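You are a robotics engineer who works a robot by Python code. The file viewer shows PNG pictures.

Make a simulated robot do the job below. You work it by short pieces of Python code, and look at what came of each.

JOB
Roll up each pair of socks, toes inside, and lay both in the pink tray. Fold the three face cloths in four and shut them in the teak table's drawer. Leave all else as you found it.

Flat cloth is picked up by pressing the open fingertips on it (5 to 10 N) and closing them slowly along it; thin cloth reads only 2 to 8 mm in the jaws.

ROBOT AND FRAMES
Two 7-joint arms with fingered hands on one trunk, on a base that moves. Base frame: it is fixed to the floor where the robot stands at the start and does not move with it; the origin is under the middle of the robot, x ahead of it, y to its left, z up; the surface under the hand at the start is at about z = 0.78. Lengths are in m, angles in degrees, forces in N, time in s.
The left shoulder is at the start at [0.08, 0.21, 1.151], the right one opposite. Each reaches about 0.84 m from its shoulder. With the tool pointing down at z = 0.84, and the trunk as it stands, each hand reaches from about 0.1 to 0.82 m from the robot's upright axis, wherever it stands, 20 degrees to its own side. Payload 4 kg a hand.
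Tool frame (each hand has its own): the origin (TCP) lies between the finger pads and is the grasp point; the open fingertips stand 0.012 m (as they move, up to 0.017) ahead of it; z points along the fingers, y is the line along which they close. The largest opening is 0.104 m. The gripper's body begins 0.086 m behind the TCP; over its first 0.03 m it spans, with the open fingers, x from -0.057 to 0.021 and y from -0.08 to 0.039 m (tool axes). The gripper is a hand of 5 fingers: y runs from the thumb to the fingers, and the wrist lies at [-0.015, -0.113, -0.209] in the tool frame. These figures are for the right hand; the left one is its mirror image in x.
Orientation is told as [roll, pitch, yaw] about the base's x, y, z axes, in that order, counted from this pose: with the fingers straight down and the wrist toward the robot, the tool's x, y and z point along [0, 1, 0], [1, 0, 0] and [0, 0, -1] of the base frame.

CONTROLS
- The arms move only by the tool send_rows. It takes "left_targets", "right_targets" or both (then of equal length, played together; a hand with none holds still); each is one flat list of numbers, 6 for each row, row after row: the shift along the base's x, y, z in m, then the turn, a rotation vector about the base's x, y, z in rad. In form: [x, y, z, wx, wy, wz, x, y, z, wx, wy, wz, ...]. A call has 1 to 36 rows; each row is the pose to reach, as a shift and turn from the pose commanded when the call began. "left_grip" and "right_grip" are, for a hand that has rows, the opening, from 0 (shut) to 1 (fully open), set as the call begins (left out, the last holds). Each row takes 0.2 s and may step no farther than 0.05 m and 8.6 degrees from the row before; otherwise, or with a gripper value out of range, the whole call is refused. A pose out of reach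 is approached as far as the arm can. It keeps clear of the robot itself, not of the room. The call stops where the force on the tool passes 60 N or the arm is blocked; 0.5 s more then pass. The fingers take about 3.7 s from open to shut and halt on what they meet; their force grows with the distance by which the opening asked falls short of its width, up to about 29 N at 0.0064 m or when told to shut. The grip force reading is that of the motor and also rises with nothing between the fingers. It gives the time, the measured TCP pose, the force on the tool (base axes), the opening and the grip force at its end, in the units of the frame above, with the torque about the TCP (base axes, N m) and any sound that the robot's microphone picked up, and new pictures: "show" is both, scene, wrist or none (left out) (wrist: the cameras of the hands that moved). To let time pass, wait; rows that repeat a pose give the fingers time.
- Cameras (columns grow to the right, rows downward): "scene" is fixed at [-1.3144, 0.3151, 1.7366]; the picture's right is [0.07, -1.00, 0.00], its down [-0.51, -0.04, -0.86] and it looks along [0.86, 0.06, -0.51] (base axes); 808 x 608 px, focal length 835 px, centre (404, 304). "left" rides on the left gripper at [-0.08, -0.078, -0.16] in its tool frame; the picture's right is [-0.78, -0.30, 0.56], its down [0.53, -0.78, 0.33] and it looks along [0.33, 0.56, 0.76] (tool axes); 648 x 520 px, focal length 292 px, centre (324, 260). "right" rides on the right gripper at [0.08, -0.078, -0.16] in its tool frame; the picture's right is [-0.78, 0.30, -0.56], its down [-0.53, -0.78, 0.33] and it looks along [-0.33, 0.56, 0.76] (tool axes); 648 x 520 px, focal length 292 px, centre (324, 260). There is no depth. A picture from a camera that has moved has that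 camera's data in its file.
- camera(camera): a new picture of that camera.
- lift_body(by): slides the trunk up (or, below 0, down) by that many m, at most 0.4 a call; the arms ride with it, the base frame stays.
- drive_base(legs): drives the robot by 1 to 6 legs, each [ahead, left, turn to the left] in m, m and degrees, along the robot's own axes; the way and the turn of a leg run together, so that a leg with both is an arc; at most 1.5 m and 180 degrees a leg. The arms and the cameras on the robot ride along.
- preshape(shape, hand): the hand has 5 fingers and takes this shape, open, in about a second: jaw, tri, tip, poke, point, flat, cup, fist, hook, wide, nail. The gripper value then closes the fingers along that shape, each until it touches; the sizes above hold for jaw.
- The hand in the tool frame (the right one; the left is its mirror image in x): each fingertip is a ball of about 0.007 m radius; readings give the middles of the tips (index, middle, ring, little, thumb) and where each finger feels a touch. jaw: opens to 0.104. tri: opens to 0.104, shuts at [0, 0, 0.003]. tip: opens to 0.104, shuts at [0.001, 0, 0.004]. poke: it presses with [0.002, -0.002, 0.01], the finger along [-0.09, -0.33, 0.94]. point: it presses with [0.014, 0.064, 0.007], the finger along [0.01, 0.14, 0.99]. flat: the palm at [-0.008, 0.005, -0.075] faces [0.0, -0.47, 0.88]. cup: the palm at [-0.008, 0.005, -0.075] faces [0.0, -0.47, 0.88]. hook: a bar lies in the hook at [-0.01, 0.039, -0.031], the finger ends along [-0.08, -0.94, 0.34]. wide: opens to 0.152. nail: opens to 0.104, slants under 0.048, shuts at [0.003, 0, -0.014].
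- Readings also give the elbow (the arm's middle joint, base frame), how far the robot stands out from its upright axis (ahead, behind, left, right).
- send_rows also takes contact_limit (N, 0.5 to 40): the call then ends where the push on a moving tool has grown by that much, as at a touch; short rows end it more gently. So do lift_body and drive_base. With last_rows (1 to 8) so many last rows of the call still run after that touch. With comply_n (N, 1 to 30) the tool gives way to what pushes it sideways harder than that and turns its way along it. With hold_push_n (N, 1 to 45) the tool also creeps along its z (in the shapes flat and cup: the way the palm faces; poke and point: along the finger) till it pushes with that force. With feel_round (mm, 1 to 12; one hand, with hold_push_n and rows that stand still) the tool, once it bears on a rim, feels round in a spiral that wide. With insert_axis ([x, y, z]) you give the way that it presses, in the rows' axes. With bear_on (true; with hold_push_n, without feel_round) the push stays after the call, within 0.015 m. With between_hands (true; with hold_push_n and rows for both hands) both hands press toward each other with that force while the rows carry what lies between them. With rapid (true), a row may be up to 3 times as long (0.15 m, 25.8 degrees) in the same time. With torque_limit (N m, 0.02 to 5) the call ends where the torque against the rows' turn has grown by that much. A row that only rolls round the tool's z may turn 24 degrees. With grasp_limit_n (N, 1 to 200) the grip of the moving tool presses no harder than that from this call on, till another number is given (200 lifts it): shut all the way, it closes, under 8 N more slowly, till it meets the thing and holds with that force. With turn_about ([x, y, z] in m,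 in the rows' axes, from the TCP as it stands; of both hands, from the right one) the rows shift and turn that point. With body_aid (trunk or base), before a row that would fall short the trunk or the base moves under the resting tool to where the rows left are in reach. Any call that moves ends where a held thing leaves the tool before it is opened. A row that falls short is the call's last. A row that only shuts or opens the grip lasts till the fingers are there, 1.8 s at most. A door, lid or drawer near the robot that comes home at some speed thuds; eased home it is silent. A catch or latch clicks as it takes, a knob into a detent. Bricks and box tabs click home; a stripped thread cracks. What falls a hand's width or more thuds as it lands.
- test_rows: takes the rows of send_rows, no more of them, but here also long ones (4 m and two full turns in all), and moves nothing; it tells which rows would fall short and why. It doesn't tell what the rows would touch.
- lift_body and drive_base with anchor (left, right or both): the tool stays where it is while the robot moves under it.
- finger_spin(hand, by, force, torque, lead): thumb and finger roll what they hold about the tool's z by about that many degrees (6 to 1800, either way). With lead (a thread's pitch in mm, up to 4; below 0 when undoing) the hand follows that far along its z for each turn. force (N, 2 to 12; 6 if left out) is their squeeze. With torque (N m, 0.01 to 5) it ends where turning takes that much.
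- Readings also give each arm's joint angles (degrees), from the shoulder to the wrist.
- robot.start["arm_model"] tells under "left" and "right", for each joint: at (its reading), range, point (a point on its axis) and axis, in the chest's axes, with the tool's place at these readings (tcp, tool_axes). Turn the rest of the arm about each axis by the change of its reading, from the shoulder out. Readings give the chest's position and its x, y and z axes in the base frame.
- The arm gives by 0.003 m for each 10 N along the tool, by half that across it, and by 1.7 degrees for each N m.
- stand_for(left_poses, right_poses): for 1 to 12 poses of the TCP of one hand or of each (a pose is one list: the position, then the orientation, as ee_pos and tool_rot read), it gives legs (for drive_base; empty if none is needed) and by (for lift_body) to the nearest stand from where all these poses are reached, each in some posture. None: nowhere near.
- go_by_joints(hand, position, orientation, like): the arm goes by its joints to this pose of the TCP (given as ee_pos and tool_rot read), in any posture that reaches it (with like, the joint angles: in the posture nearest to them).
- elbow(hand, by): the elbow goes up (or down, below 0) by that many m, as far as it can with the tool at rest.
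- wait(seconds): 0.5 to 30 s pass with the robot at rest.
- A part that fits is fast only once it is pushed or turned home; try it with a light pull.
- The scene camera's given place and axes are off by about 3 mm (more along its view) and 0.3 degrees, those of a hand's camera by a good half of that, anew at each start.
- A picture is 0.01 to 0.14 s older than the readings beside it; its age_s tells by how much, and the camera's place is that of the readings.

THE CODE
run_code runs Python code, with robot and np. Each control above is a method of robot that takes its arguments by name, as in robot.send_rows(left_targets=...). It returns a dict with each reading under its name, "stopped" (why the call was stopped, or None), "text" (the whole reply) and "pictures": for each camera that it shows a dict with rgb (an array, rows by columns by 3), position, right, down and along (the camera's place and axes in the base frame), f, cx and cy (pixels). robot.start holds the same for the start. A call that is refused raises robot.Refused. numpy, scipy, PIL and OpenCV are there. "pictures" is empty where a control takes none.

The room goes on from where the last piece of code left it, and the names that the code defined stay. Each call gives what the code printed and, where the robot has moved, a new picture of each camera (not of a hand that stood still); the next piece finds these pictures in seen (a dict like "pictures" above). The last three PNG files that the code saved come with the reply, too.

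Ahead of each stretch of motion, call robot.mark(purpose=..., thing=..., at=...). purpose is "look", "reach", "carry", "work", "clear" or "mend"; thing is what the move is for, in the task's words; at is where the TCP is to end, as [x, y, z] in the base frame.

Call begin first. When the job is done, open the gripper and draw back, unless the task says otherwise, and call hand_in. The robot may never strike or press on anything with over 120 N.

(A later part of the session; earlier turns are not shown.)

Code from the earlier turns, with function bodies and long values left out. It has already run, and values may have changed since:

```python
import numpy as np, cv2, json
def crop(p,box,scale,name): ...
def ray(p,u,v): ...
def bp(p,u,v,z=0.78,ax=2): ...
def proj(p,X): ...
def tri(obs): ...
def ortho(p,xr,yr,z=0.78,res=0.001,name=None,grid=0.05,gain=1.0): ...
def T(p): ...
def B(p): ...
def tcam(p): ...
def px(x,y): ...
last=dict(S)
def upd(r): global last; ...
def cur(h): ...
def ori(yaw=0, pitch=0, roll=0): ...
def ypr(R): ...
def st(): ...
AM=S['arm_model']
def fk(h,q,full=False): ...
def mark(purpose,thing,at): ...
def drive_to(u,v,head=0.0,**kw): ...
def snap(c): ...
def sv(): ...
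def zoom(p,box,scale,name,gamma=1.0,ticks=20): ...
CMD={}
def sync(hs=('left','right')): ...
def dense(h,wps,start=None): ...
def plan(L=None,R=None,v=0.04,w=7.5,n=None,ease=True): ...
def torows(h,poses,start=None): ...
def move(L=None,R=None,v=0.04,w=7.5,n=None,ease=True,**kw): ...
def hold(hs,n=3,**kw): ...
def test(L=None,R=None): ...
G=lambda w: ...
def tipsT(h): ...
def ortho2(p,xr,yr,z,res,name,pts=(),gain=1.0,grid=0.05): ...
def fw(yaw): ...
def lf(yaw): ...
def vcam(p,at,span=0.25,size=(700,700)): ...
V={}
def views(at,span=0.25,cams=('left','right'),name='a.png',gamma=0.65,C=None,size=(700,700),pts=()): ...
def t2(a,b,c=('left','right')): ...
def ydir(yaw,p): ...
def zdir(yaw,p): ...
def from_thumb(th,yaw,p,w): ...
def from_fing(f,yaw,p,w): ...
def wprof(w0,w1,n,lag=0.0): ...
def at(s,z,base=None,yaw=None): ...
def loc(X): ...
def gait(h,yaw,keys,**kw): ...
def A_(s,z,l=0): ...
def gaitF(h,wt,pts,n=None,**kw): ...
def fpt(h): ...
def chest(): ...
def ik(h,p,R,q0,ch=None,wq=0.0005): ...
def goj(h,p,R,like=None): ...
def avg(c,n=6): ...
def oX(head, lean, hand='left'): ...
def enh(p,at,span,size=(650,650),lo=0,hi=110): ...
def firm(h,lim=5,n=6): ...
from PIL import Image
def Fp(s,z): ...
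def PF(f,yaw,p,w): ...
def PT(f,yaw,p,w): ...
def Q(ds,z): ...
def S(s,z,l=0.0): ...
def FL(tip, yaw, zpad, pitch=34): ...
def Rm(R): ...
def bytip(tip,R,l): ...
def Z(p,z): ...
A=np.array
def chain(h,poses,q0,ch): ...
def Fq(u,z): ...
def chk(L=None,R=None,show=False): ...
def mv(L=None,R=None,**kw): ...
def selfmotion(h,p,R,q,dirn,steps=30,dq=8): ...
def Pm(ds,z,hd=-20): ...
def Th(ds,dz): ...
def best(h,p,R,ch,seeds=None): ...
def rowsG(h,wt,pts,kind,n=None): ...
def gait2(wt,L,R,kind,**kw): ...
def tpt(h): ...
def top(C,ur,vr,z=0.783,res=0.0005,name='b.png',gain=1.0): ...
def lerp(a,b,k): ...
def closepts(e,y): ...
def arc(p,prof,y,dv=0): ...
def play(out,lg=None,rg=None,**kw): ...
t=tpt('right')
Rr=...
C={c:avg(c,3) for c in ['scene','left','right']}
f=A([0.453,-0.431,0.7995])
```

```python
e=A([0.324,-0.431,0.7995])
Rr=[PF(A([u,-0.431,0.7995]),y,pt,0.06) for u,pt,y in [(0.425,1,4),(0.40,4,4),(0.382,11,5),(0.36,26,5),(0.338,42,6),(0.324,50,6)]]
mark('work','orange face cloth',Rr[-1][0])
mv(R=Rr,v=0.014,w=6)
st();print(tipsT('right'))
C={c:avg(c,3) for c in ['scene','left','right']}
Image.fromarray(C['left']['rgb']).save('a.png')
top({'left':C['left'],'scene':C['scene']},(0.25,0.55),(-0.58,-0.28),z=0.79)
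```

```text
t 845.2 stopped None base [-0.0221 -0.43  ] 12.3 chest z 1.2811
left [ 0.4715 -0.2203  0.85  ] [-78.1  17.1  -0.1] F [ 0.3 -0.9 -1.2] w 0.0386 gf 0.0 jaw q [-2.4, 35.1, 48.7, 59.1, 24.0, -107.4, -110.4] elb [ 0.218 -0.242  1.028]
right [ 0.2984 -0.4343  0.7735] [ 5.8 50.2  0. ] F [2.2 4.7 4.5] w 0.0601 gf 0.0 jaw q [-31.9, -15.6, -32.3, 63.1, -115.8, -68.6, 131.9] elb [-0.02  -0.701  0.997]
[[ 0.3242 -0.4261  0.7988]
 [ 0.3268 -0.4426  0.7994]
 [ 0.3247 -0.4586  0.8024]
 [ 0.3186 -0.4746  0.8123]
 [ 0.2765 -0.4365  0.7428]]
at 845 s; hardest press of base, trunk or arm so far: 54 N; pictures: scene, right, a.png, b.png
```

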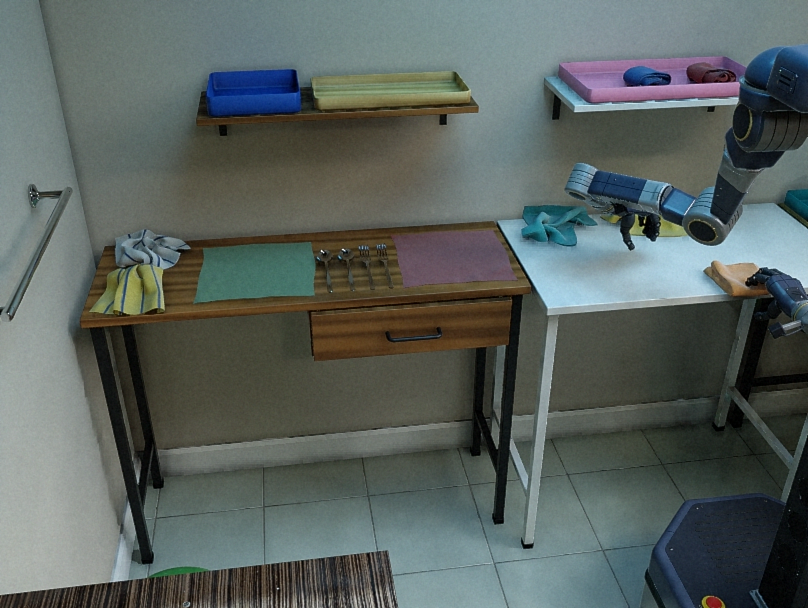

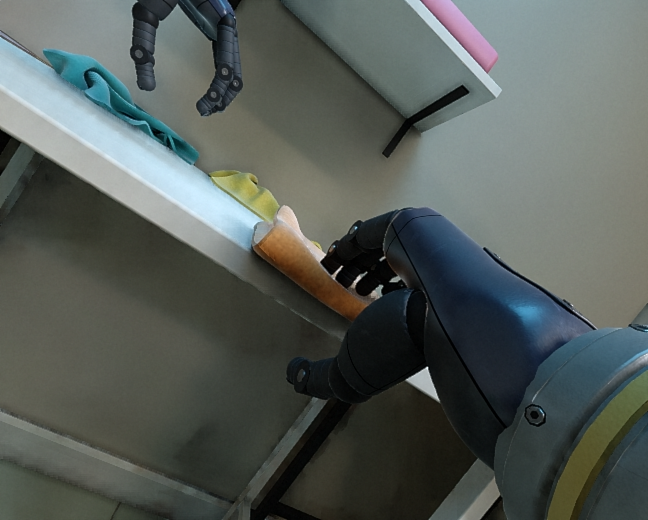

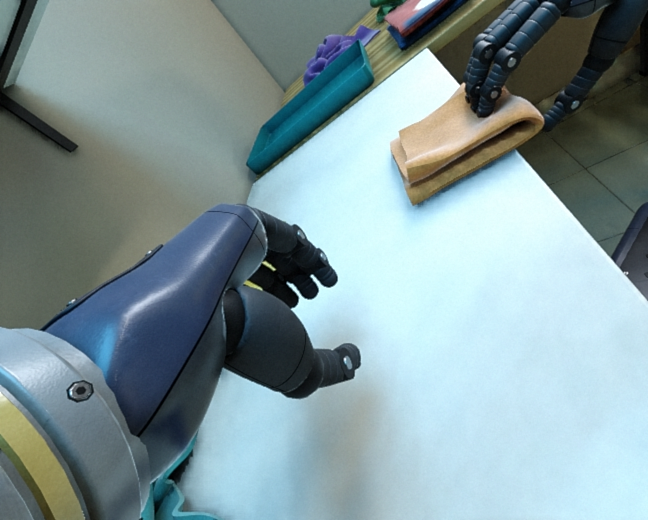

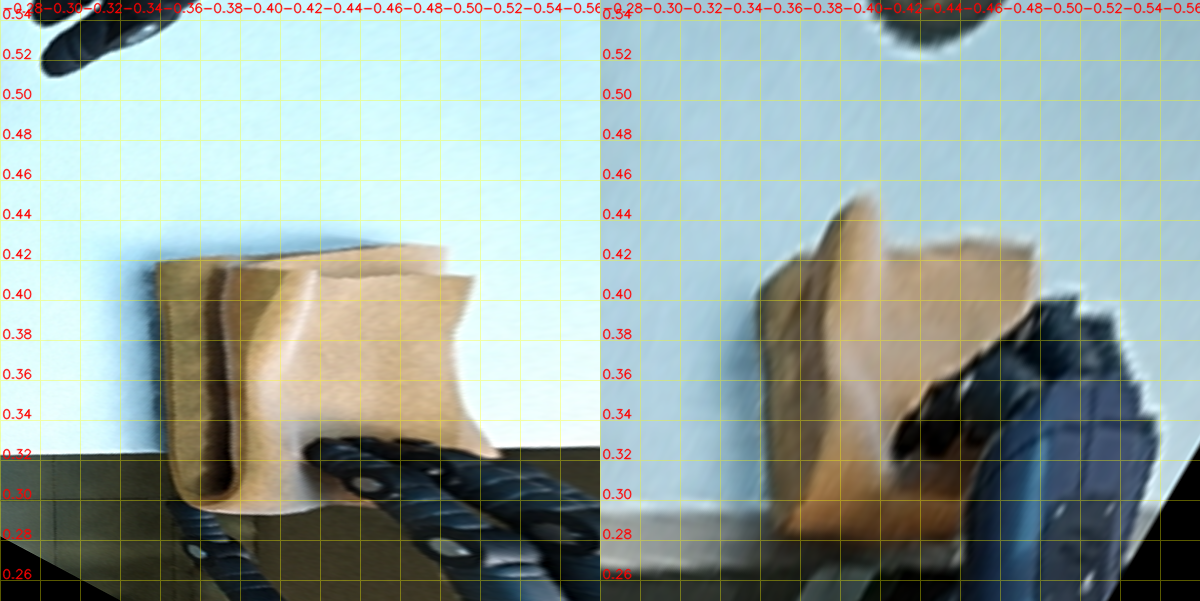

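```python
mark('reach','orange face cloth',e)
gaitF('right',0.0,closepts(e,6),grasp_limit_n=12); firm('right')
st()
C={c:avg(c,3) for c in ['scene','left','right']}
Image.fromarray(C['left']['rgb']).save('a.png')
top({'left':C['left'],'scene':C['scene']},(0.25,0.55),(-0.58,-0.28),z=0.79)
```

```text
right grip 11.7 0.0013 [[0.0052, 0.0083, 0.0053], [-0.0104, 0.006, 0.0061], [-0.0282, 0.002, 0.0006], [-0.0427, 0.0027, -0.0121], [0.0005, -0.0174, 0.0051]]
t 848.1 stopped None base [-0.0221 -0.43  ] 12.3 chest z 1.2811
left [ 0.4715 -0.2203  0.8501] [-78.1  17.1  -0.1] F [ 0.2 -1.  -1.2] w 0.0386 gf 0.1 jaw q [-2.4, 35.1, 48.7, 59.1, 24.0, -107.4, -110.4] elb [ 0.218 -0.242  1.028]
right [ 0.3138 -0.4329  0.7993] [ 6.2 54.1 -0.3] F [0.4 3.7 1.8] w 0.0013 gf 11.7 jaw q [-32.8, -15.7, -29.6, 65.9, -118.9, -68.5, 131.2] elb [-0.02  -0.702  0.997]
at 848 s; hardest press of base, trunk or arm so far: 54 N; pictures: scene, right, a.png, b.png
```

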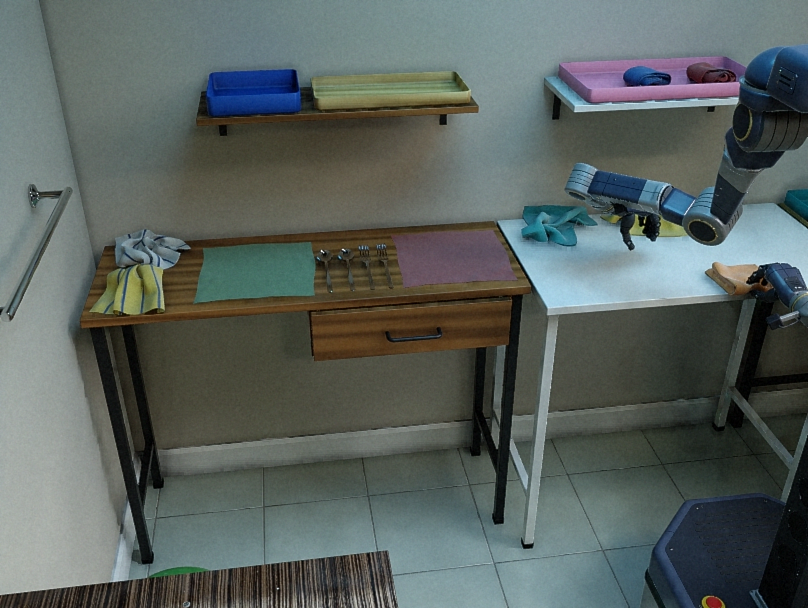

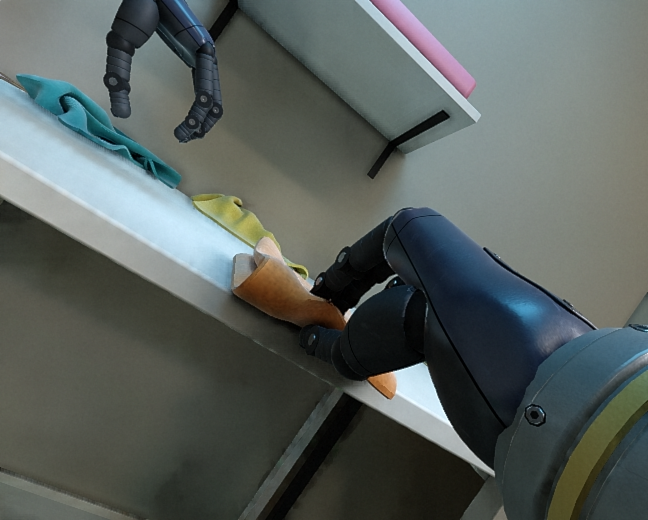

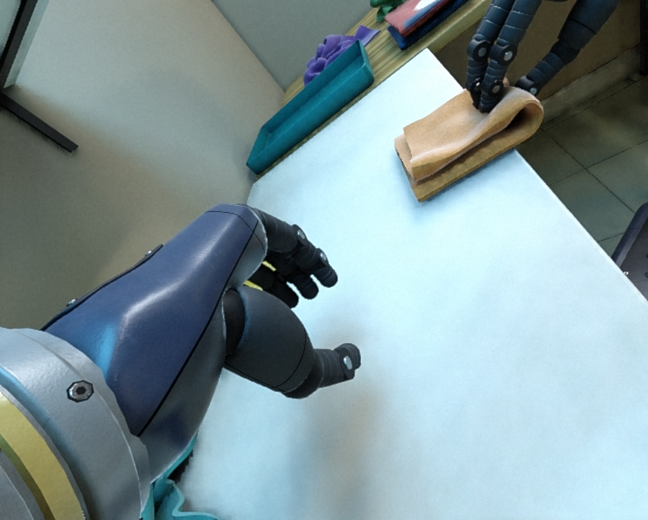

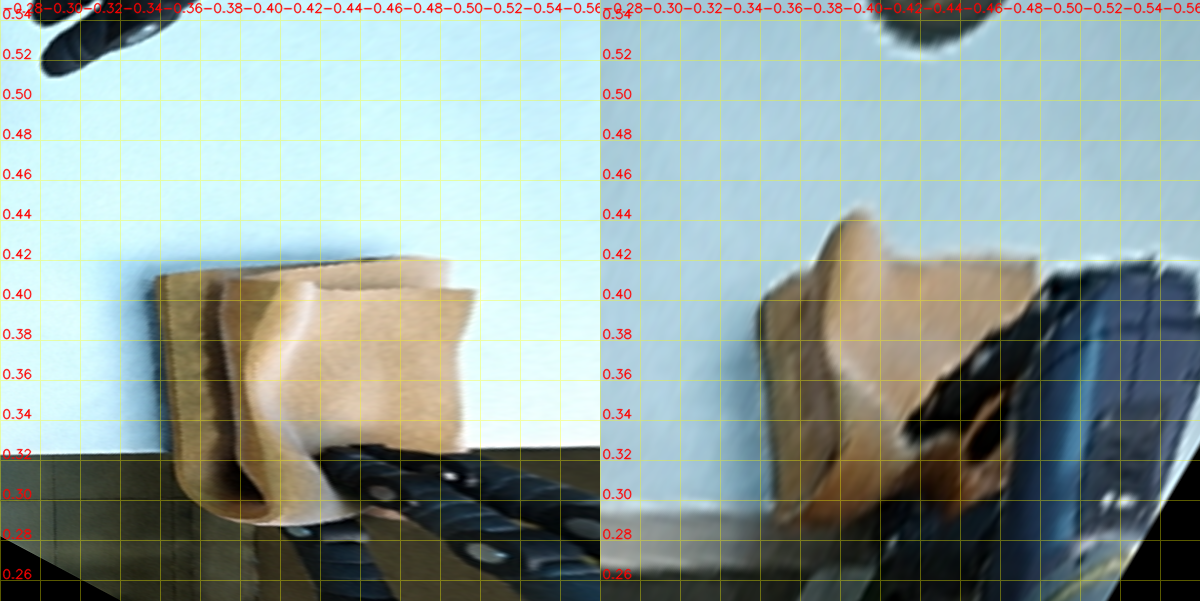

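```python
print({k:last[k] for k in last if 'stand' in k or 'out' in k})
print(last['text'] if 'text' in last else '')
S_=C['scene']
for z in (0.45,0.6,0.78,0.9): print(z,bp(S_,388,551,z),bp(S_,0,594,z),bp(S_,397,607,z))
```

```text
{'stands out': [0.56, 0.27, 0.44, 0.35], "left joints allow a turn about the tool's z of": [90.0, -280.0], "right joints allow a turn about the tool's z of": [60.0, -120.0], 'left hand out of reach, approached as far as the arm can': 'row 1'}
clock: 848.1
left_ee_pos: [0.5078, -0.1139, 0.8501]
left_tool_rot: [-0.1, -17.1, -65.7]
left_wrist_force: [0.4, -0.9, -1.2]
left_moment: [-0.05, -0.08, 0.1]
left_width: 0.0386
left_grasp_force: 0.1
left_shape: jaw
left_fingertips: [[-0.0055, 0.0273, 0.0042], [0.0104, 0.0265, 0.0037], [0.027, 0.0274, 0.0009], [0.0425, 0.0291, -0.0118], [-0.0003, -0.0282, 0.0036]]
left_joint angles: [-2.4, 35.1, 48.7, 59.1, 24.0, -107.4, -110.4]
left_elbow: [0.265, -0.19, 1.028]
right_ee_pos: [0.3994, -0.3554, 0.7993]
right_tool_rot: [-0.3, -54.1, 18.6]
right_wrist_force: [-0.4, 3.7, 1.8]
right_moment: [-0.29, 0.21, -0.35]
right_width: 0.0013
right_grasp_force: 11.7
right_shape: jaw
right_fingertips: [[0.0052, 0.0083, 0.0053], [-0.0104, 0.006, 0.0061], [-0.0282, 0.002, 0.0006], [-0.0427, 0.0027, -0.0121], [0.0005, -0.0174, 0.0051]]
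right_joint angles: [-32.8, -15.7, -29.6, 65.9, -118.9, -68.5, 131.2]
right_elbow: [0.131, -0.69, 0.997]
right joints allow a turn about the tool's z of: [60.0, -120.0]
trunk travel left (down, up): [-0.656, 0.184]
robot x, y, heading: [0.0707, -0.4247, 12.3]
stands out: [0.56, 0.27, 0.44, 0.35]
chest position: [0.072, -0.4245, 1.2811]
chest axes: [[0.9769, 0.2135, -0.0015], [-0.2135, 0.9769, -0.0005], [0.0014, 0.0008, 1.0]]
hardest press of base, trunk or arm so far: 54 N
stops so far: 1
0.45 [-0.0358  0.4531  0.45  ] [-0.0368  1.1966  0.45  ] [-0.1737  0.4536  0.45  ]
0.6 [-0.1734  0.4691  0.6   ] [-0.1743  1.1259  0.6   ] [-0.2953  0.4695  0.6   ]
0.78 [-0.3385  0.4882  0.78  ] [-0.3393  1.041   0.78  ] [-0.4411  0.4886  0.78  ]
0.9 [-0.4486  0.501   0.9   ] [-0.4493  0.9844  0.9   ] [-0.5383  0.5013  0.9   ]
at 848 s; hardest press of base, trunk or arm so far: 54 N; pictures: none, as the robot has not moved
```

```python
print(AM['left']['range'])
c0,Rc0=chest();print(c0)
for bu,bv,cz in [(-0.06,0.10,1.15),(-0.12,0.10,1.15),(-0.12,0.10,1.08),(-0.12,0.1,1.2)]:
    ch=(A([bu,bv,cz]),np.eye(3));print('---',bu,bv,cz)
    for pt in (20,35):
        for u in (0.369,0.24,0.11):
            print('L',pt,u,best('left',A([u,0.335,0.69]),ori(0,pt),ch))
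    for pt,y in ((0,10),(25,10)):
        print('R',pt,best('right',A([0.23,0.19,0.67]),ori(y,pt),ch))
```

```text
[[-107.0, 107.0], [-66.0, 124.0], [-147.0, 147.0], [2.0, 147.0], [-164.0, 164.0], [-115.0, 115.0], [-172.0, 172.0]]
[-0.0208 -0.4301  1.2811]
--- -0.06 0.1 1.15
L 20 0.369 (np.False_, np.float64(-45.11045629146223), array([ -4., -21.,  11., 101.,  19., -25., -17.]), np.float64(0.0), array([-0.11,  0.31,  0.88]))
L 20 0.24 (np.False_, np.float64(-21.77640674748413), array([ 43., -44.,   0., 111.,  66., -39., -87.]), np.float64(0.0), array([-0.14,  0.16,  0.95]))
L 20 0.11 (np.False_, np.float64(-16.43629885121699), array([  73.,  -50.,   22.,  109.,   76.,  -80., -117.]), np.float64(0.0), array([-0.04,  0.08,  0.97]))
L 35 0.369 (np.False_, np.float64(-39.0996140444927), array([-17., -27.,  16.,  93.,  -7.,   4.,  15.]), np.float64(0.0), array([-0.13,  0.35,  0.89]))
L 35 0.24 (np.False_, np.float64(-22.864825084307462), array([  72.,  -43.,    1.,  100.,   84.,  -67., -119.]), np.float64(0.0), array([-0.05,  0.1 ,  0.94]))
L 35 0.11 (np.False_, np.float64(-20.237157688739728), array([  75.,  -43.,   28.,   95.,   87.,  -95., -126.]), np.float64(0.0), array([-0.03,  0.1 ,  0.94]))
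R 0 (np.False_, np.float64(-41.42258611955327), array([-65.,   1.,  -4.,  91., -32., -74.,  63.]), np.float64(0.0), array([ 0.01, -0.12,  0.85]))
R 25 (np.False_, np.float64(-52.375958461084295), array([-17., -10., -57.,  83., -73., -63.,  90.]), np.float64(0.0), array([-0.03, -0.14,  0.86]))
--- -0.12 0.1 1.15
L 20 0.369 (np.False_, np.float64(-53.92500035625501), array([ 36., -10., -22.,  93.,  21., -30., -29.]), np.float64(0.0), array([-0.1 ,  0.27,  0.86]))
L 20 0.24 (np.False_, np.float64(-32.22543157831345), array([ 29., -34.,  -3., 108.,  48., -29., -60.]), np.float64(0.0), array([-0.2 ,  0.22,  0.91]))
L 20 0.11 (np.False_, np.float64(-15.484269766985364), array([  63.,  -51.,   10.,  111.,   74.,  -62., -108.]), np.float64(0.0), array([-0.15,  0.09,  0.97]))
L 35 0.369 (np.False_, np.float64(-50.463366008538756), array([ 43., -16., -22.,  87.,  78., -19., -90.]), np.float64(0.0), array([-0.12,  0.25,  0.87]))
L 35 0.24 (np.False_, np.float64(-27.715408320458977), array([  66.,  -38.,  -10.,   98.,   83.,  -51., -114.]), np.float64(0.0), array([-0.12,  0.13,  0.93]))
L 35 0.11 (np.False_, np.float64(-22.168742624638675), array([  78.,  -44.,   15.,   98.,   84.,  -85., -124.]), np.float64(0.0), array([-0.08,  0.09,  0.95]))
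R 0 (np.False_, np.float64(-45.66585602973122), array([-61.,   6.,   3.,  86., -29., -68.,  54.]), np.float64(0.0), array([-0.04, -0.1 ,  0.85]))
R 25 (np.False_, np.float64(-59.13591484226453), array([ -7.,  -4., -60.,  81., -68., -56.,  85.]), np.float64(0.0), array([-0.07, -0.13,  0.85]))
--- -0.12 0.1 1.08
L 20 0.369 (np.False_, np.float64(-41.494662132257744), array([ 37.,  -8., -23., 106.,  14., -43., -20.]), np.float64(0.0), array([-0.09,  0.28,  0.79]))
L 20 0.24 (np.False_, np.float64(-25.404470352461388), array([-17., -39.,  18., 122.,   9., -27.,   3.]), np.float64(0.0), array([-0.24,  0.36,  0.86]))
L 20 0.11 (np.False_, np.float64(-9.314246707995089), array([ 61., -57.,  12., 126.,  72., -64., -98.]), np.float64(0.0), array([-0.16,  0.08,  0.93]))
L 35 0.369 (np.False_, np.float64(-45.45814864501192), array([-34., -20.,  32., 102.,   1., -13.,  10.]), np.float64(0.0), array([-0.14,  0.37,  0.8 ]))
L 35 0.24 (np.False_, np.float64(-23.817209348713234), array([ 55., -42.,  -7., 114.,  77., -45., -98.]), np.float64(0.0), array([-0.17,  0.13,  0.87]))
L 35 0.11 (np.False_, np.float64(-15.706541494883972), array([  78.,  -50.,   16.,  114.,   85.,  -87., -115.]), np.float64(0.0), array([-0.08,  0.07,  0.9 ]))
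R 0 (np.False_, np.float64(-35.11517967521665), array([-62.,   9.,   3.,  96., -28., -80.,  47.]), np.float64(0.0), array([-0.03, -0.09,  0.78]))
R 25 (np.False_, np.float64(-52.72505436373953), array([ -6.,  -5., -61.,  94., -61., -62.,  71.]), np.float64(0.0), array([-0.08, -0.13,  0.78]))
--- -0.12 0.1 1.2
L 20 0.369 (np.False_, np.float64(-58.25269665761606), array([ -1.,  -8.,  10.,  83.,  23., -20., -25.]), np.float64(0.0), array([-0.1 ,  0.31,  0.91]))
L 20 0.24 (np.False_, np.float64(-34.94807241452495), array([ 33., -31.,  -5.,  97.,  62., -26., -78.]), np.float64(0.0), array([-0.19,  0.22,  0.95]))
L 20 0.11 (np.False_, np.float64(-20.715114080424847), array([  66.,  -45.,    9.,  100.,   75.,  -62., -115.]), np.float64(0.0), array([-0.13,  0.1 ,  1.  ]))
L 35 0.369 (np.False_, np.float64(-52.94094812903019), array([-27., -13.,  27.,  75., -10.,   9.,  16.]), np.float64(0.0), array([-0.12,  0.34,  0.91]))
L 35 0.24 (np.False_, np.float64(-31.950389524240464), array([-10., -34.,  11.,  86.,  -2.,  20.,   8.]), np.float64(0.0), array([-0.22,  0.34,  0.96]))
L 35 0.11 (np.False_, np.float64(-27.74713275757461), array([  79.,  -38.,   14.,   86.,   83.,  -84., -131.]), np.float64(0.0), array([-0.08,  0.11,  0.98]))
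R 0 (np.False_, np.float64(-53.60482492330448), array([-34.,   7., -28.,  76., -29., -61.,  62.]), np.float64(0.0), array([-0.02, -0.11,  0.9 ]))
R 25 (np.False_, np.float64(-59.360222491982114), array([ -6.,  -0., -65.,  69., -70., -56.,  97.]), np.float64(0.0), array([-0.05, -0.13,  0.9 ]))
at 848 s; hardest press of base, trunk or arm so far: 54 N; pictures: none, as the robot has not moved
```

```python
p,R=CMD['right']
Rr=[(p+A([-0.002,0,0.025]),ori(6,54)),(p+A([0.0,-0.005,0.07]),ori(6,50)),(A([0.325,-0.45,0.92]),ori(6,42))]
Ll=[(A([0.468,-0.215,0.868]),ori(-62,18)),(A([0.46,-0.205,0.88]),ori(-32,22)),(A([0.45,-0.195,0.885]),ori(0,25))]
mark('carry','orange face cloth',Rr[-1][0])
mv(L=Ll,R=Rr,v=0.02,w=7,lg=G(0.045))
st()
C={c:avg(c,3) for c in ['scene','left','right']}
```

```text
t 851.9 stopped None base [-0.0221 -0.43  ] 12.3 chest z 1.2809
left [ 0.451  -0.1957  0.8853] [ 0.  24.9  0.1] F [ 0.8 -0.9 -0.9] w 0.0439 gf 0.1 jaw q [-28.3, -17.3, 29.9, 106.7, 8.4, -29.6, -0.1] elb [-0.04  -0.179  1.   ]
right [ 0.3257 -0.4507  0.919 ] [ 5.8 42.   0.1] F [1.7 3.2 0. ] w 0.0 gf 11.5 jaw q [-24.1, -30.0, -27.4, 107.2, -97.8, -43.8, 92.8] elb [-0.091 -0.716  1.03 ]
at 853 s; hardest press of base, trunk or arm so far: 54 N; pictures: scene, right, left
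```

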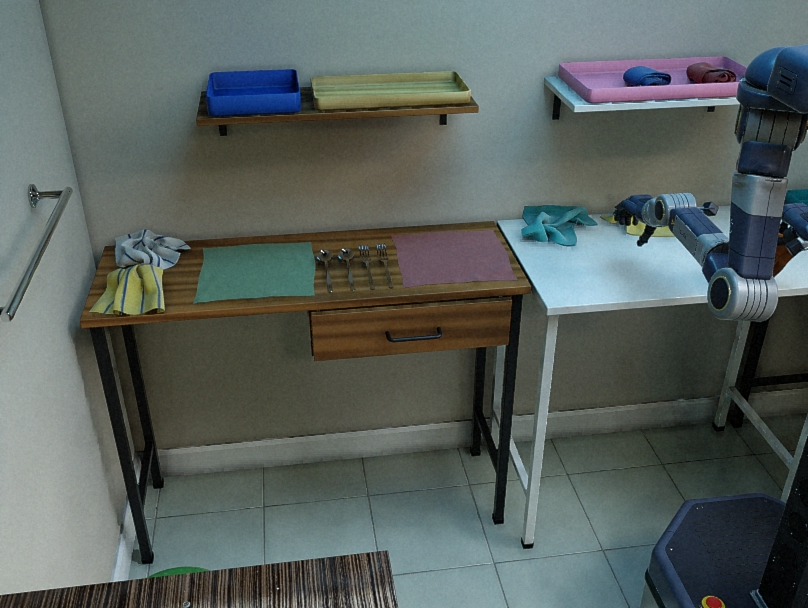

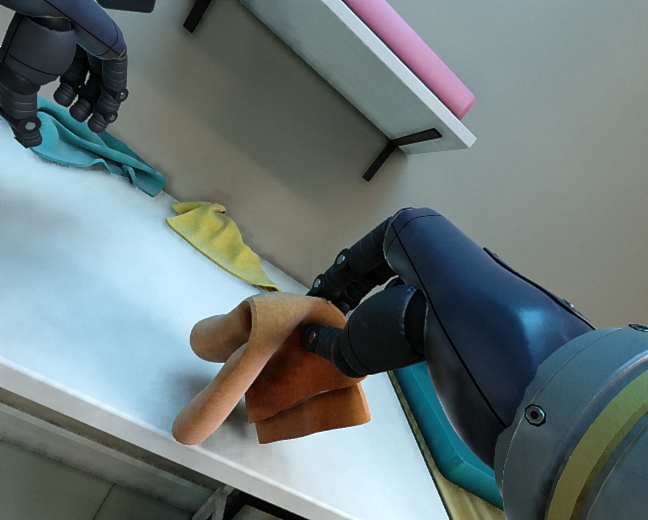

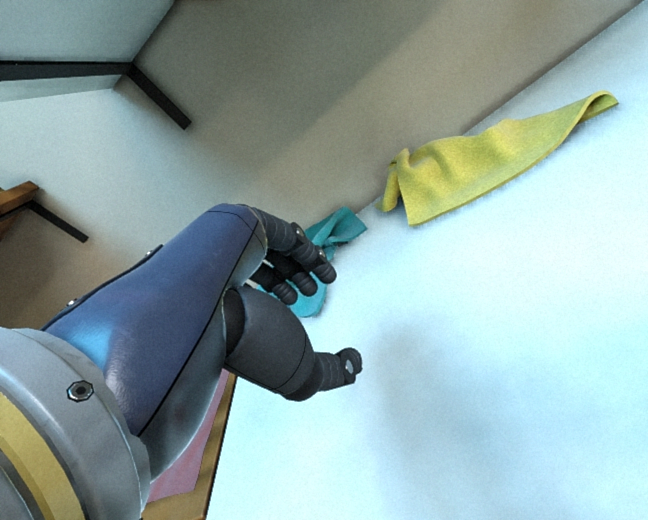

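```python
mark('carry','orange face cloth',A([0.197,0.08,0.92]))
r=drive_to(-0.15,0.10);sync();print(r['stopped'])
st()
C={c:avg(c,3) for c in ['scene','left','right']}
Image.fromarray(np.hstack([C['left']['rgb'],C['right']['rgb']])).save('a.png')
views(A([0.38,0.335,0.69]),0.35,cams=('left','scene'),name='b.png',C=C)
```

```text
None
t 856.2 stopped None base [-0.1501  0.0851] 12.6 chest z 1.2809
left [0.3215 0.3195 0.886 ] [ 0.2 24.9  0.2] F [-1.7 -0.1 -1. ] w 0.0439 gf 0.1 jaw q [-28.4, -17.1, 30.1, 106.7, 8.7, -29.8, -0.4] elb [-0.17   0.334  0.999]
right [0.1966 0.0638 0.9192] [ 6.  42.   0.2] F [1.9 3.8 1. ] w 0.0 gf 12.1 jaw q [-24.1, -30.0, -27.4, 107.2, -97.7, -43.8, 92.7] elb [-0.22  -0.203  1.03 ]
at 857 s; hardest press of base, trunk or arm so far: 54 N; pictures: scene, right, left, a.png, b.png
```

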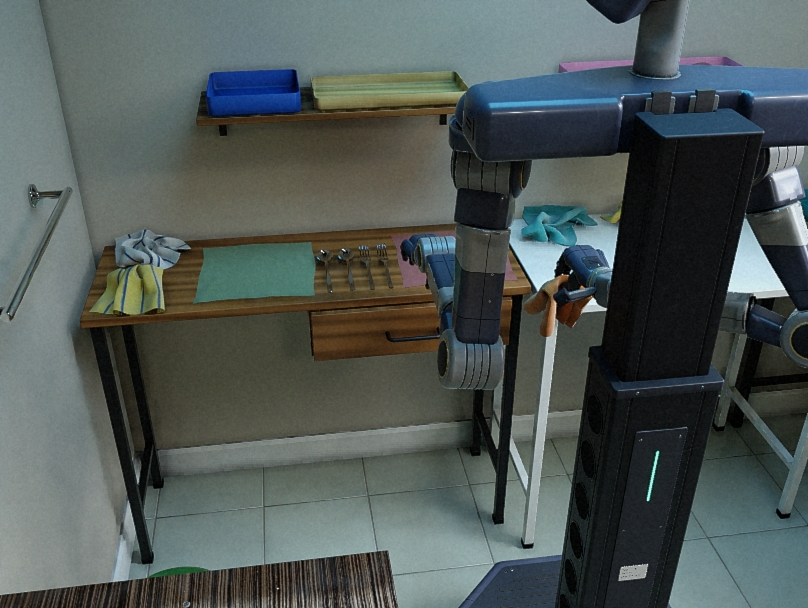

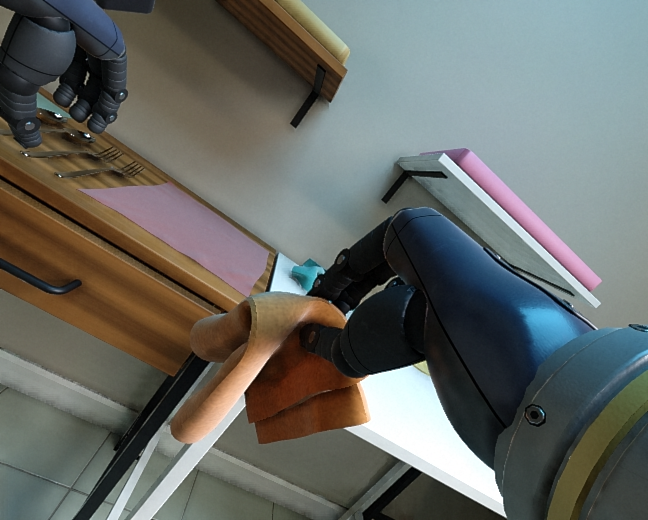

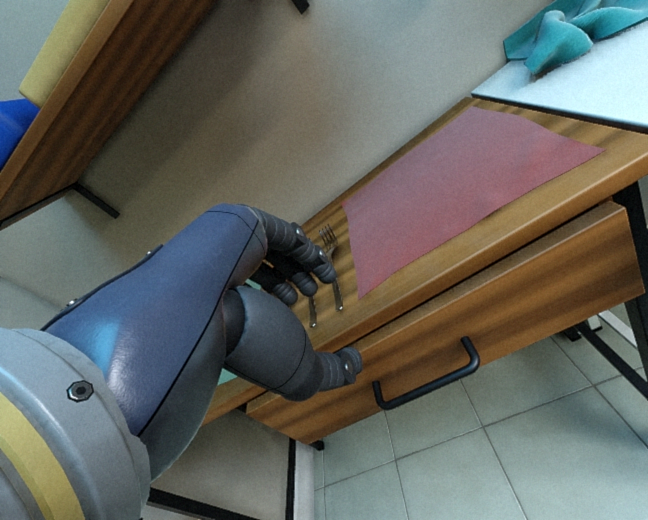

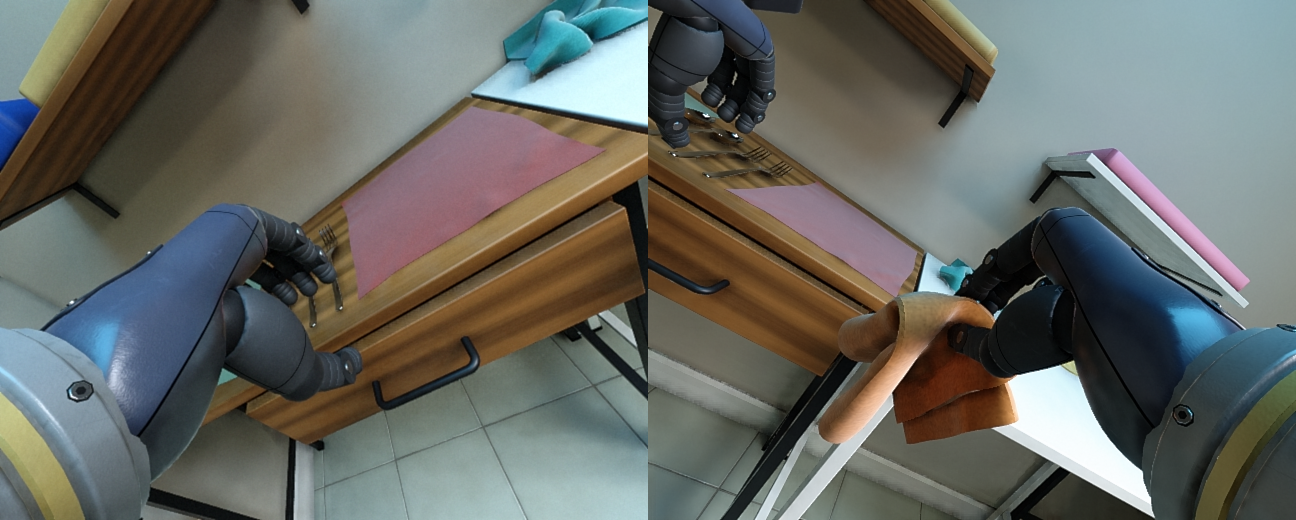

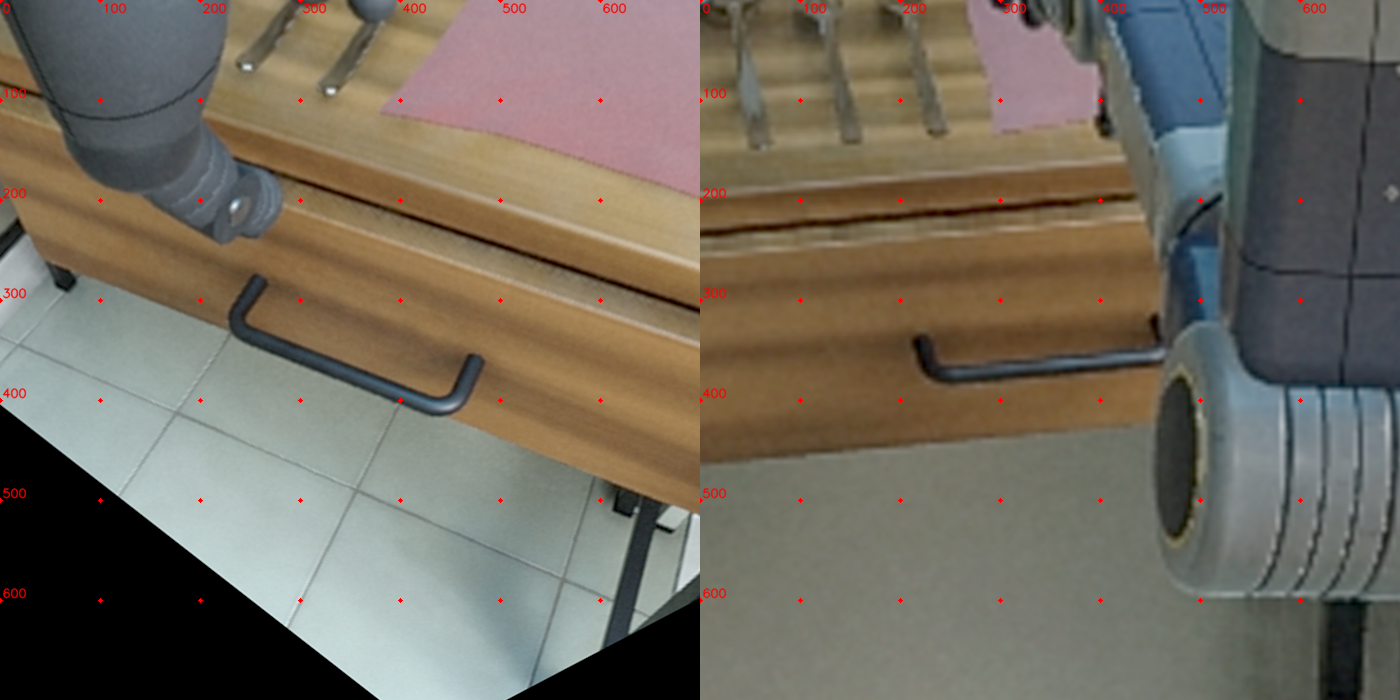

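```python
t2((259,279),(220,340),('left','scene'));t2((240,327),(237,374),('left','scene'))
views(A([0.38,0.26,0.70]),0.36,cams=('left','right'),name='b.png',C=C)
for q in [(259,279),(240,327),(450,406),(476,358)]: pass
```

```text
[0.3996 0.3984 0.6905] err 0.0006
[0.3698 0.3931 0.688 ] err 0.0003
at 857 s; hardest press of base, trunk or arm so far: 54 N; pictures: b.png
```

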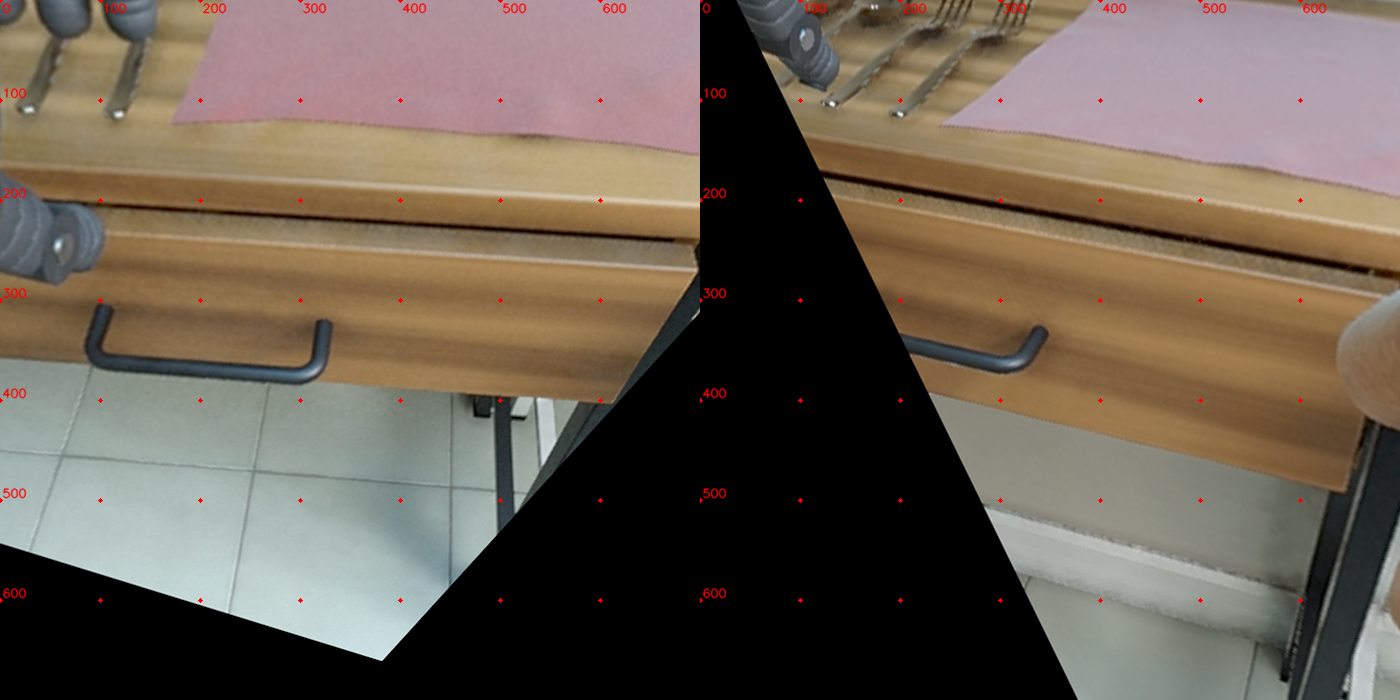

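```python
a=t2((324,322),(340,330));b=t2((312,372),(314,363));c=t2((614,402),(644,490));d=t2((172,124),(242,125))
for px in [(120,364),(200,371),(290,376)]: print(bp(V['left'],*px,b[2]))
print(bp(V['left'],104,307,a[2]))
for px in [(200,240),(690,268)]: print(bp(V['left'],*px,a[0],0))
for px in [(200,175),(690,210)]: print(bp(V['left'],*px,0.779))
```

```text
[0.4016 0.2752 0.6937] err 0.0013
[0.3695 0.2773 0.6939] err 0.0014
[0.4035 0.1026 0.6322] err 0.0001
[0.4496 0.3512 0.7799] err 0.0021
[0.3632 0.378  0.6939]
[0.3633 0.3359 0.6939]
[0.365  0.2894 0.6939]
[0.3984 0.3973 0.6937]
[0.4016 0.334  0.751 ]
[0.4016 0.1086 0.7578]
[0.4158 0.332  0.779 ]
[0.4161 0.1147 0.779 ]
at 857 s; hardest press of base, trunk or arm so far: 54 N; pictures: none, as the robot has not moved
```

```python
HB=A([0.365,0.324,0.692]);Rh=ori(0,40);zd=zdir(0,40)
Ll=[(A([0.312,0.321,0.81]),ori(0,34)),(HB-0.06*zd,Rh),(HB-0.02*zd,Rh),(HB+0.003*zd,Rh)]
chk(Ll+[(HB+0.003*zd-A([0.27,0,0]),Rh)],show=True)
mark('reach',"teak table's drawer",Ll[-1][0])
mv(L=Ll[:3],v=0.03,lg=G(0.032))
st();print(tipsT('left'))
C={c:avg(c,2) for c in ['left','right']}
views(HB,0.16,cams=('left','right'),name='b.png',C=C,pts=[HB+A([0,k,0]) for k in (-0.03,0,0.03,0.06)])
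```

```text
every row is in reach
left fingertips at the last pose, as now bent (base frame): [[0.051, 0.338, 0.706], [0.047, 0.355, 0.706], [0.042, 0.37, 0.708], [0.032, 0.384, 0.719], [0.003, 0.334, 0.667]]
t 859.3 stopped None base [-0.1502  0.0853] 12.6 chest z 1.2809
left [0.3515 0.3249 0.7069] [-0.4 40.   0.3] F [-1.7 -2.6  0.3] w 0.0323 gf 0.0 jaw q [-40.5, -2.4, 49.1, 49.3, -17.8, 30.6, 15.0] elb [-0.102  0.299  0.982]
right [0.1963 0.0651 0.9193] [ 6.  42.   0.1] F [1.4 3.2 0.8] w 0.0 gf 12.3 jaw q [-24.0, -30.0, -27.4, 107.2, -97.7, -43.8, 92.7] elb [-0.22  -0.203  1.03 ]
[[0.3708 0.3183 0.7191]
 [0.3719 0.3359 0.7192]
 [0.371  0.3521 0.7217]
 [0.3638 0.3678 0.7332]
 [0.3351 0.3245 0.6885]]
at 859 s; hardest press of base, trunk or arm so far: 54 N; pictures: scene, left, b.png
```

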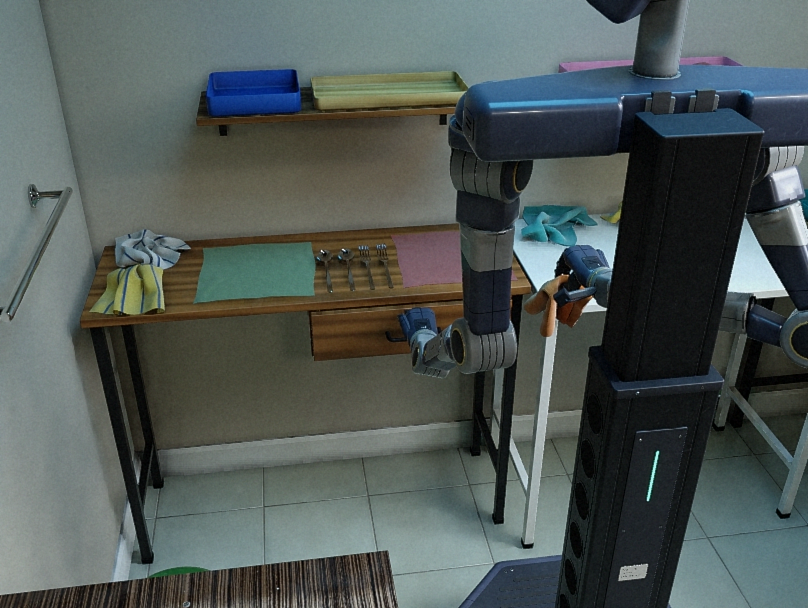

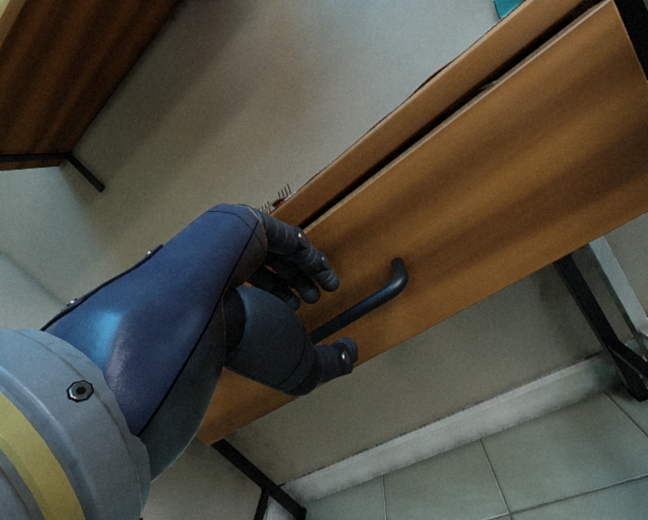

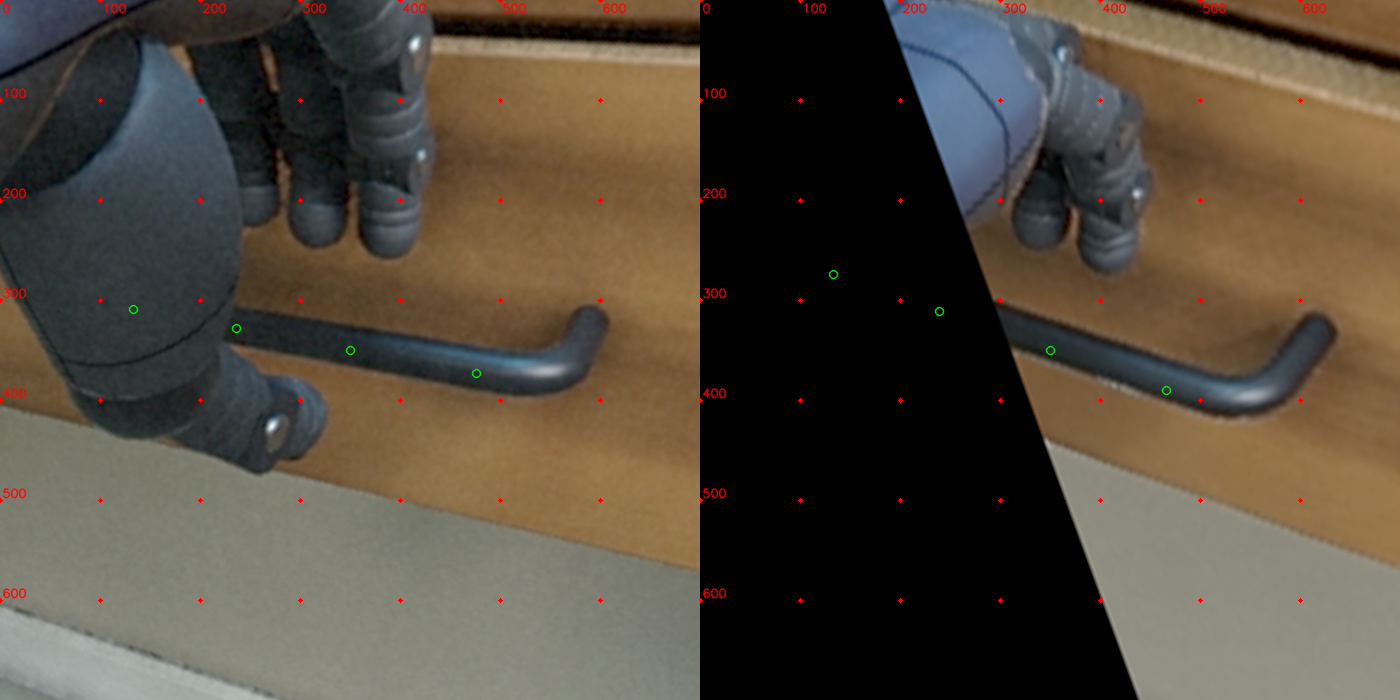

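```python
g=HB+0.006*zd
mv(L=[(g,Rh)],v=0.015)
play({'left':[(g,Rh)]*5},lg=0.0);firm('left',20,3)
print(T(last['left_wrist_force']))
mark('work',"teak table's drawer",g-A([0.24,0,0]))
r=move(L=[(g-A([0.025,0,0]),Rh)],v=0.005,ease=False,contact_limit=35,comply_n=8)
print(r['text'][:1500]);st()
```

```text
> left_touch: [-, [0.0124, 0.0423, -0.0006], -, -, -] | hardest press of base, trunk or arm so far: 54 N | stops so far: 1
  > left_touch: [[-0.0057, 0.0053, -0.0036], [0.0108, 0.0031, -0.0031], [0.027, 0.0035, -0.0052], [0.0428, 0.0052, -0.0102], [-0.001, -0.002, -0.0051]] | hardest press of base, trunk or arm so far: 54 N | stops so far: 1
left grip 29.2 0.0 [[-0.0056, 0.0051, 0.0032], [0.0109, 0.0025, 0.0029], [0.0272, 0.0063, -0.0003], [0.0435, 0.0074, -0.0124], [-0.0002, -0.0031, 0.002]]
[4.4359 0.151  1.5   ]
  > left_touch: [[-0.0051, 0.0061, -0.004], [0.0101, 0.0037, -0.0024], [0.0283, 0.0054, -0.0037], [0.0428, 0.0055, -0.0096], [-0.0001, -0.0019, -0.0055]] | hardest press of base, trunk or arm so far: 54 N | stops so far: 1
clock: 864.3
left_ee_pos: [0.2688, 0.3915, 0.6851]
left_tool_rot: [1.1, -39.7, 11.2]
left_wrist_force: [14.9, 3.8, -2.8]
left_moment: [0.35, 0.19, -0.05]
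left_width: 0.0
left_grasp_force: 28.8
left_shape: jaw
left_fingertips: [[-0.0065, 0.0059, 0.003], [0.0126, 0.0023, 0.0023], [0.0282, 0.0062, 0.0008], [0.0427, 0.0091, -0.0112], [-0.0002, -0.0031, 0.002]]
left_touch: [[-0.0051, 0.0061, -0.004], [0.0101, 0.0037, -0.0024], [0.0283, 0.0054, -0.0037], [0.0428, 0.0055, -0.0096], [-0.0001, -0.0019, -0.0055]]
left_joint angles: [-38.6, 0.8, 53.2, 42.5, -25.3, 36.0, 15.9]
left_elbow: [-0.149, 0.26, 0.981]
right_ee_pos: [0.1786, 0.1064, 0.919]
right_tool_rot: [0.1, -41.9, 18.4]
right_wrist_force: [0.7, 3.6, 0.9]
right_moment: [-0.32, 0.36, -0.23]
right_width: 0.0
right_grasp_force: 11.6
right_shape: jaw
right_fingertips: [[0.007, 0.006, 0.0058], [-0.0113, 0.006, 0.0054], [-0.028, -0.0002, 0.0018], [-0.0427, 0.0027, -0.0121], [-0.0002, -0.0153, 0.0038]]
right_joint angles: [-24.2, -30.2, -27.5, 107.3, -98.0, -44.0, 92.8]
right_elbow: [-0.171, -0.245, 1.031]
left joints allow a turn about the tool's z of: [280.0, 0.0]
trunk travel left (down, up): [-0.656, 0.184]
robot x, y, heading: [-0.165, 0.0511, 12.6]
stands out: [0.52, 0.27, 0.3, 0.36]
chest position: [-0.1631, 0.0509, 1.2809]
chest axes: [[0.9761, 0.2171, -0.0035], [-0.2171, 0.9762, -0.0009], [0.0032, 0.0016, 1.0]]
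hardest press of base, trunk or arm so far: 54 N
stops so far: 1
t 864.3 stopped None base [-0.1502  0.0853] 12.6 chest z 1.2809
left [0.3466 0.3246 0.6851] [-1.2 39.7  1.1] F [15.4  0.5 -2.8] w 0.0 gf 28.8 jaw q [-38.6, 0.8, 53.2, 42.5, -25.3, 36.0, 15.9] elb [-0.09   0.286  0.981]
right [0.1973 0.0656 0.919 ] [ 6.  41.9  0.1] F [1.5 3.4 0.9] w 0.0 gf 11.6 jaw q [-24.2, -30.2, -27.5, 107.3, -98.0, -44.0, 92.8] elb [-0.22  -0.203  1.031]
at 864 s; hardest press of base, trunk or arm so far: 54 N; pictures: scene, left
```

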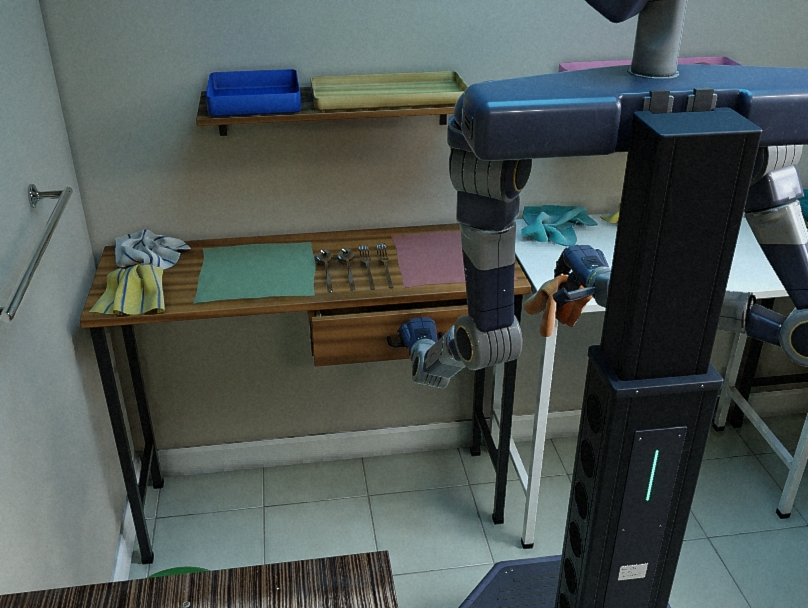

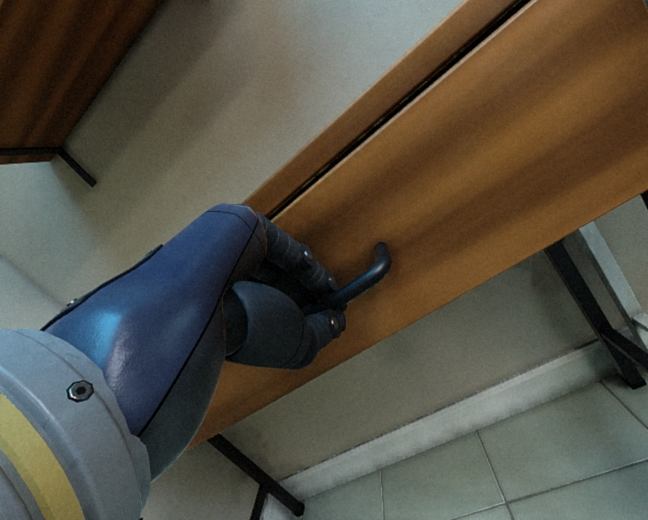

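```python
p,R=CMD['left']
r=move(L=[(p-A([0.145,0,0]),R)],v=0.016,comply_n=8)
print(r['stopped'],T(last['left_wrist_force']),cur('left')[0])
if not r['stopped'] and T(last['left_wrist_force'])[0]<25:
    p,R=CMD['left']
    r=move(L=[(p-A([0.09,0,0]),R)],v=0.005,ease=False,contact_limit=12,comply_n=8)
    print(r['stopped'])
st()
C={c:avg(c,3) for c in ['scene','left','right']}
```

```text
> left_touch: [[-0.0055, 0.0051, -0.0044], [0.0113, 0.0045, -0.0032], [0.0277, 0.0038, -0.0039], [0.0426, 0.0055, -0.0099], [-0.0007, -0.0028, -0.0047]] | hardest press of base, trunk or arm so far: 54 N | stops so far: 1
None [14.9687 -5.0317 -4.    ] [0.2048 0.3233 0.685 ]
  > left_touch: [[-0.0059, 0.0061, -0.0048], [0.0109, 0.0041, -0.0038], [0.0273, 0.0046, -0.0047], [0.0437, 0.0051, -0.0109], [-0.0007, -0.0027, -0.0048]] | hardest press of base, trunk or arm so far: 54 N | stops so far: 1
None
t 871.2 stopped None base [-0.1502  0.0853] 12.6 chest z 1.2809
left [0.1154 0.3223 0.6849] [-2.3 39.1  1.6] F [14.5 -6.8 -3.3] w 0.0 gf 29.4 jaw q [-20.7, -33.6, 7.5, 57.1, 15.1, 52.4, -3.3] elb [-0.245  0.356  1.042]
right [0.1972 0.0649 0.9189] [ 6.  41.9  0.1] F [1.4 3.4 0.8] w 0.0 gf 11.7 jaw q [-24.1, -30.1, -27.4, 107.3, -97.8, -43.9, 92.7] elb [-0.22  -0.203  1.03 ]
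at 871 s; hardest press of base, trunk or arm so far: 54 N; pictures: scene, left
```

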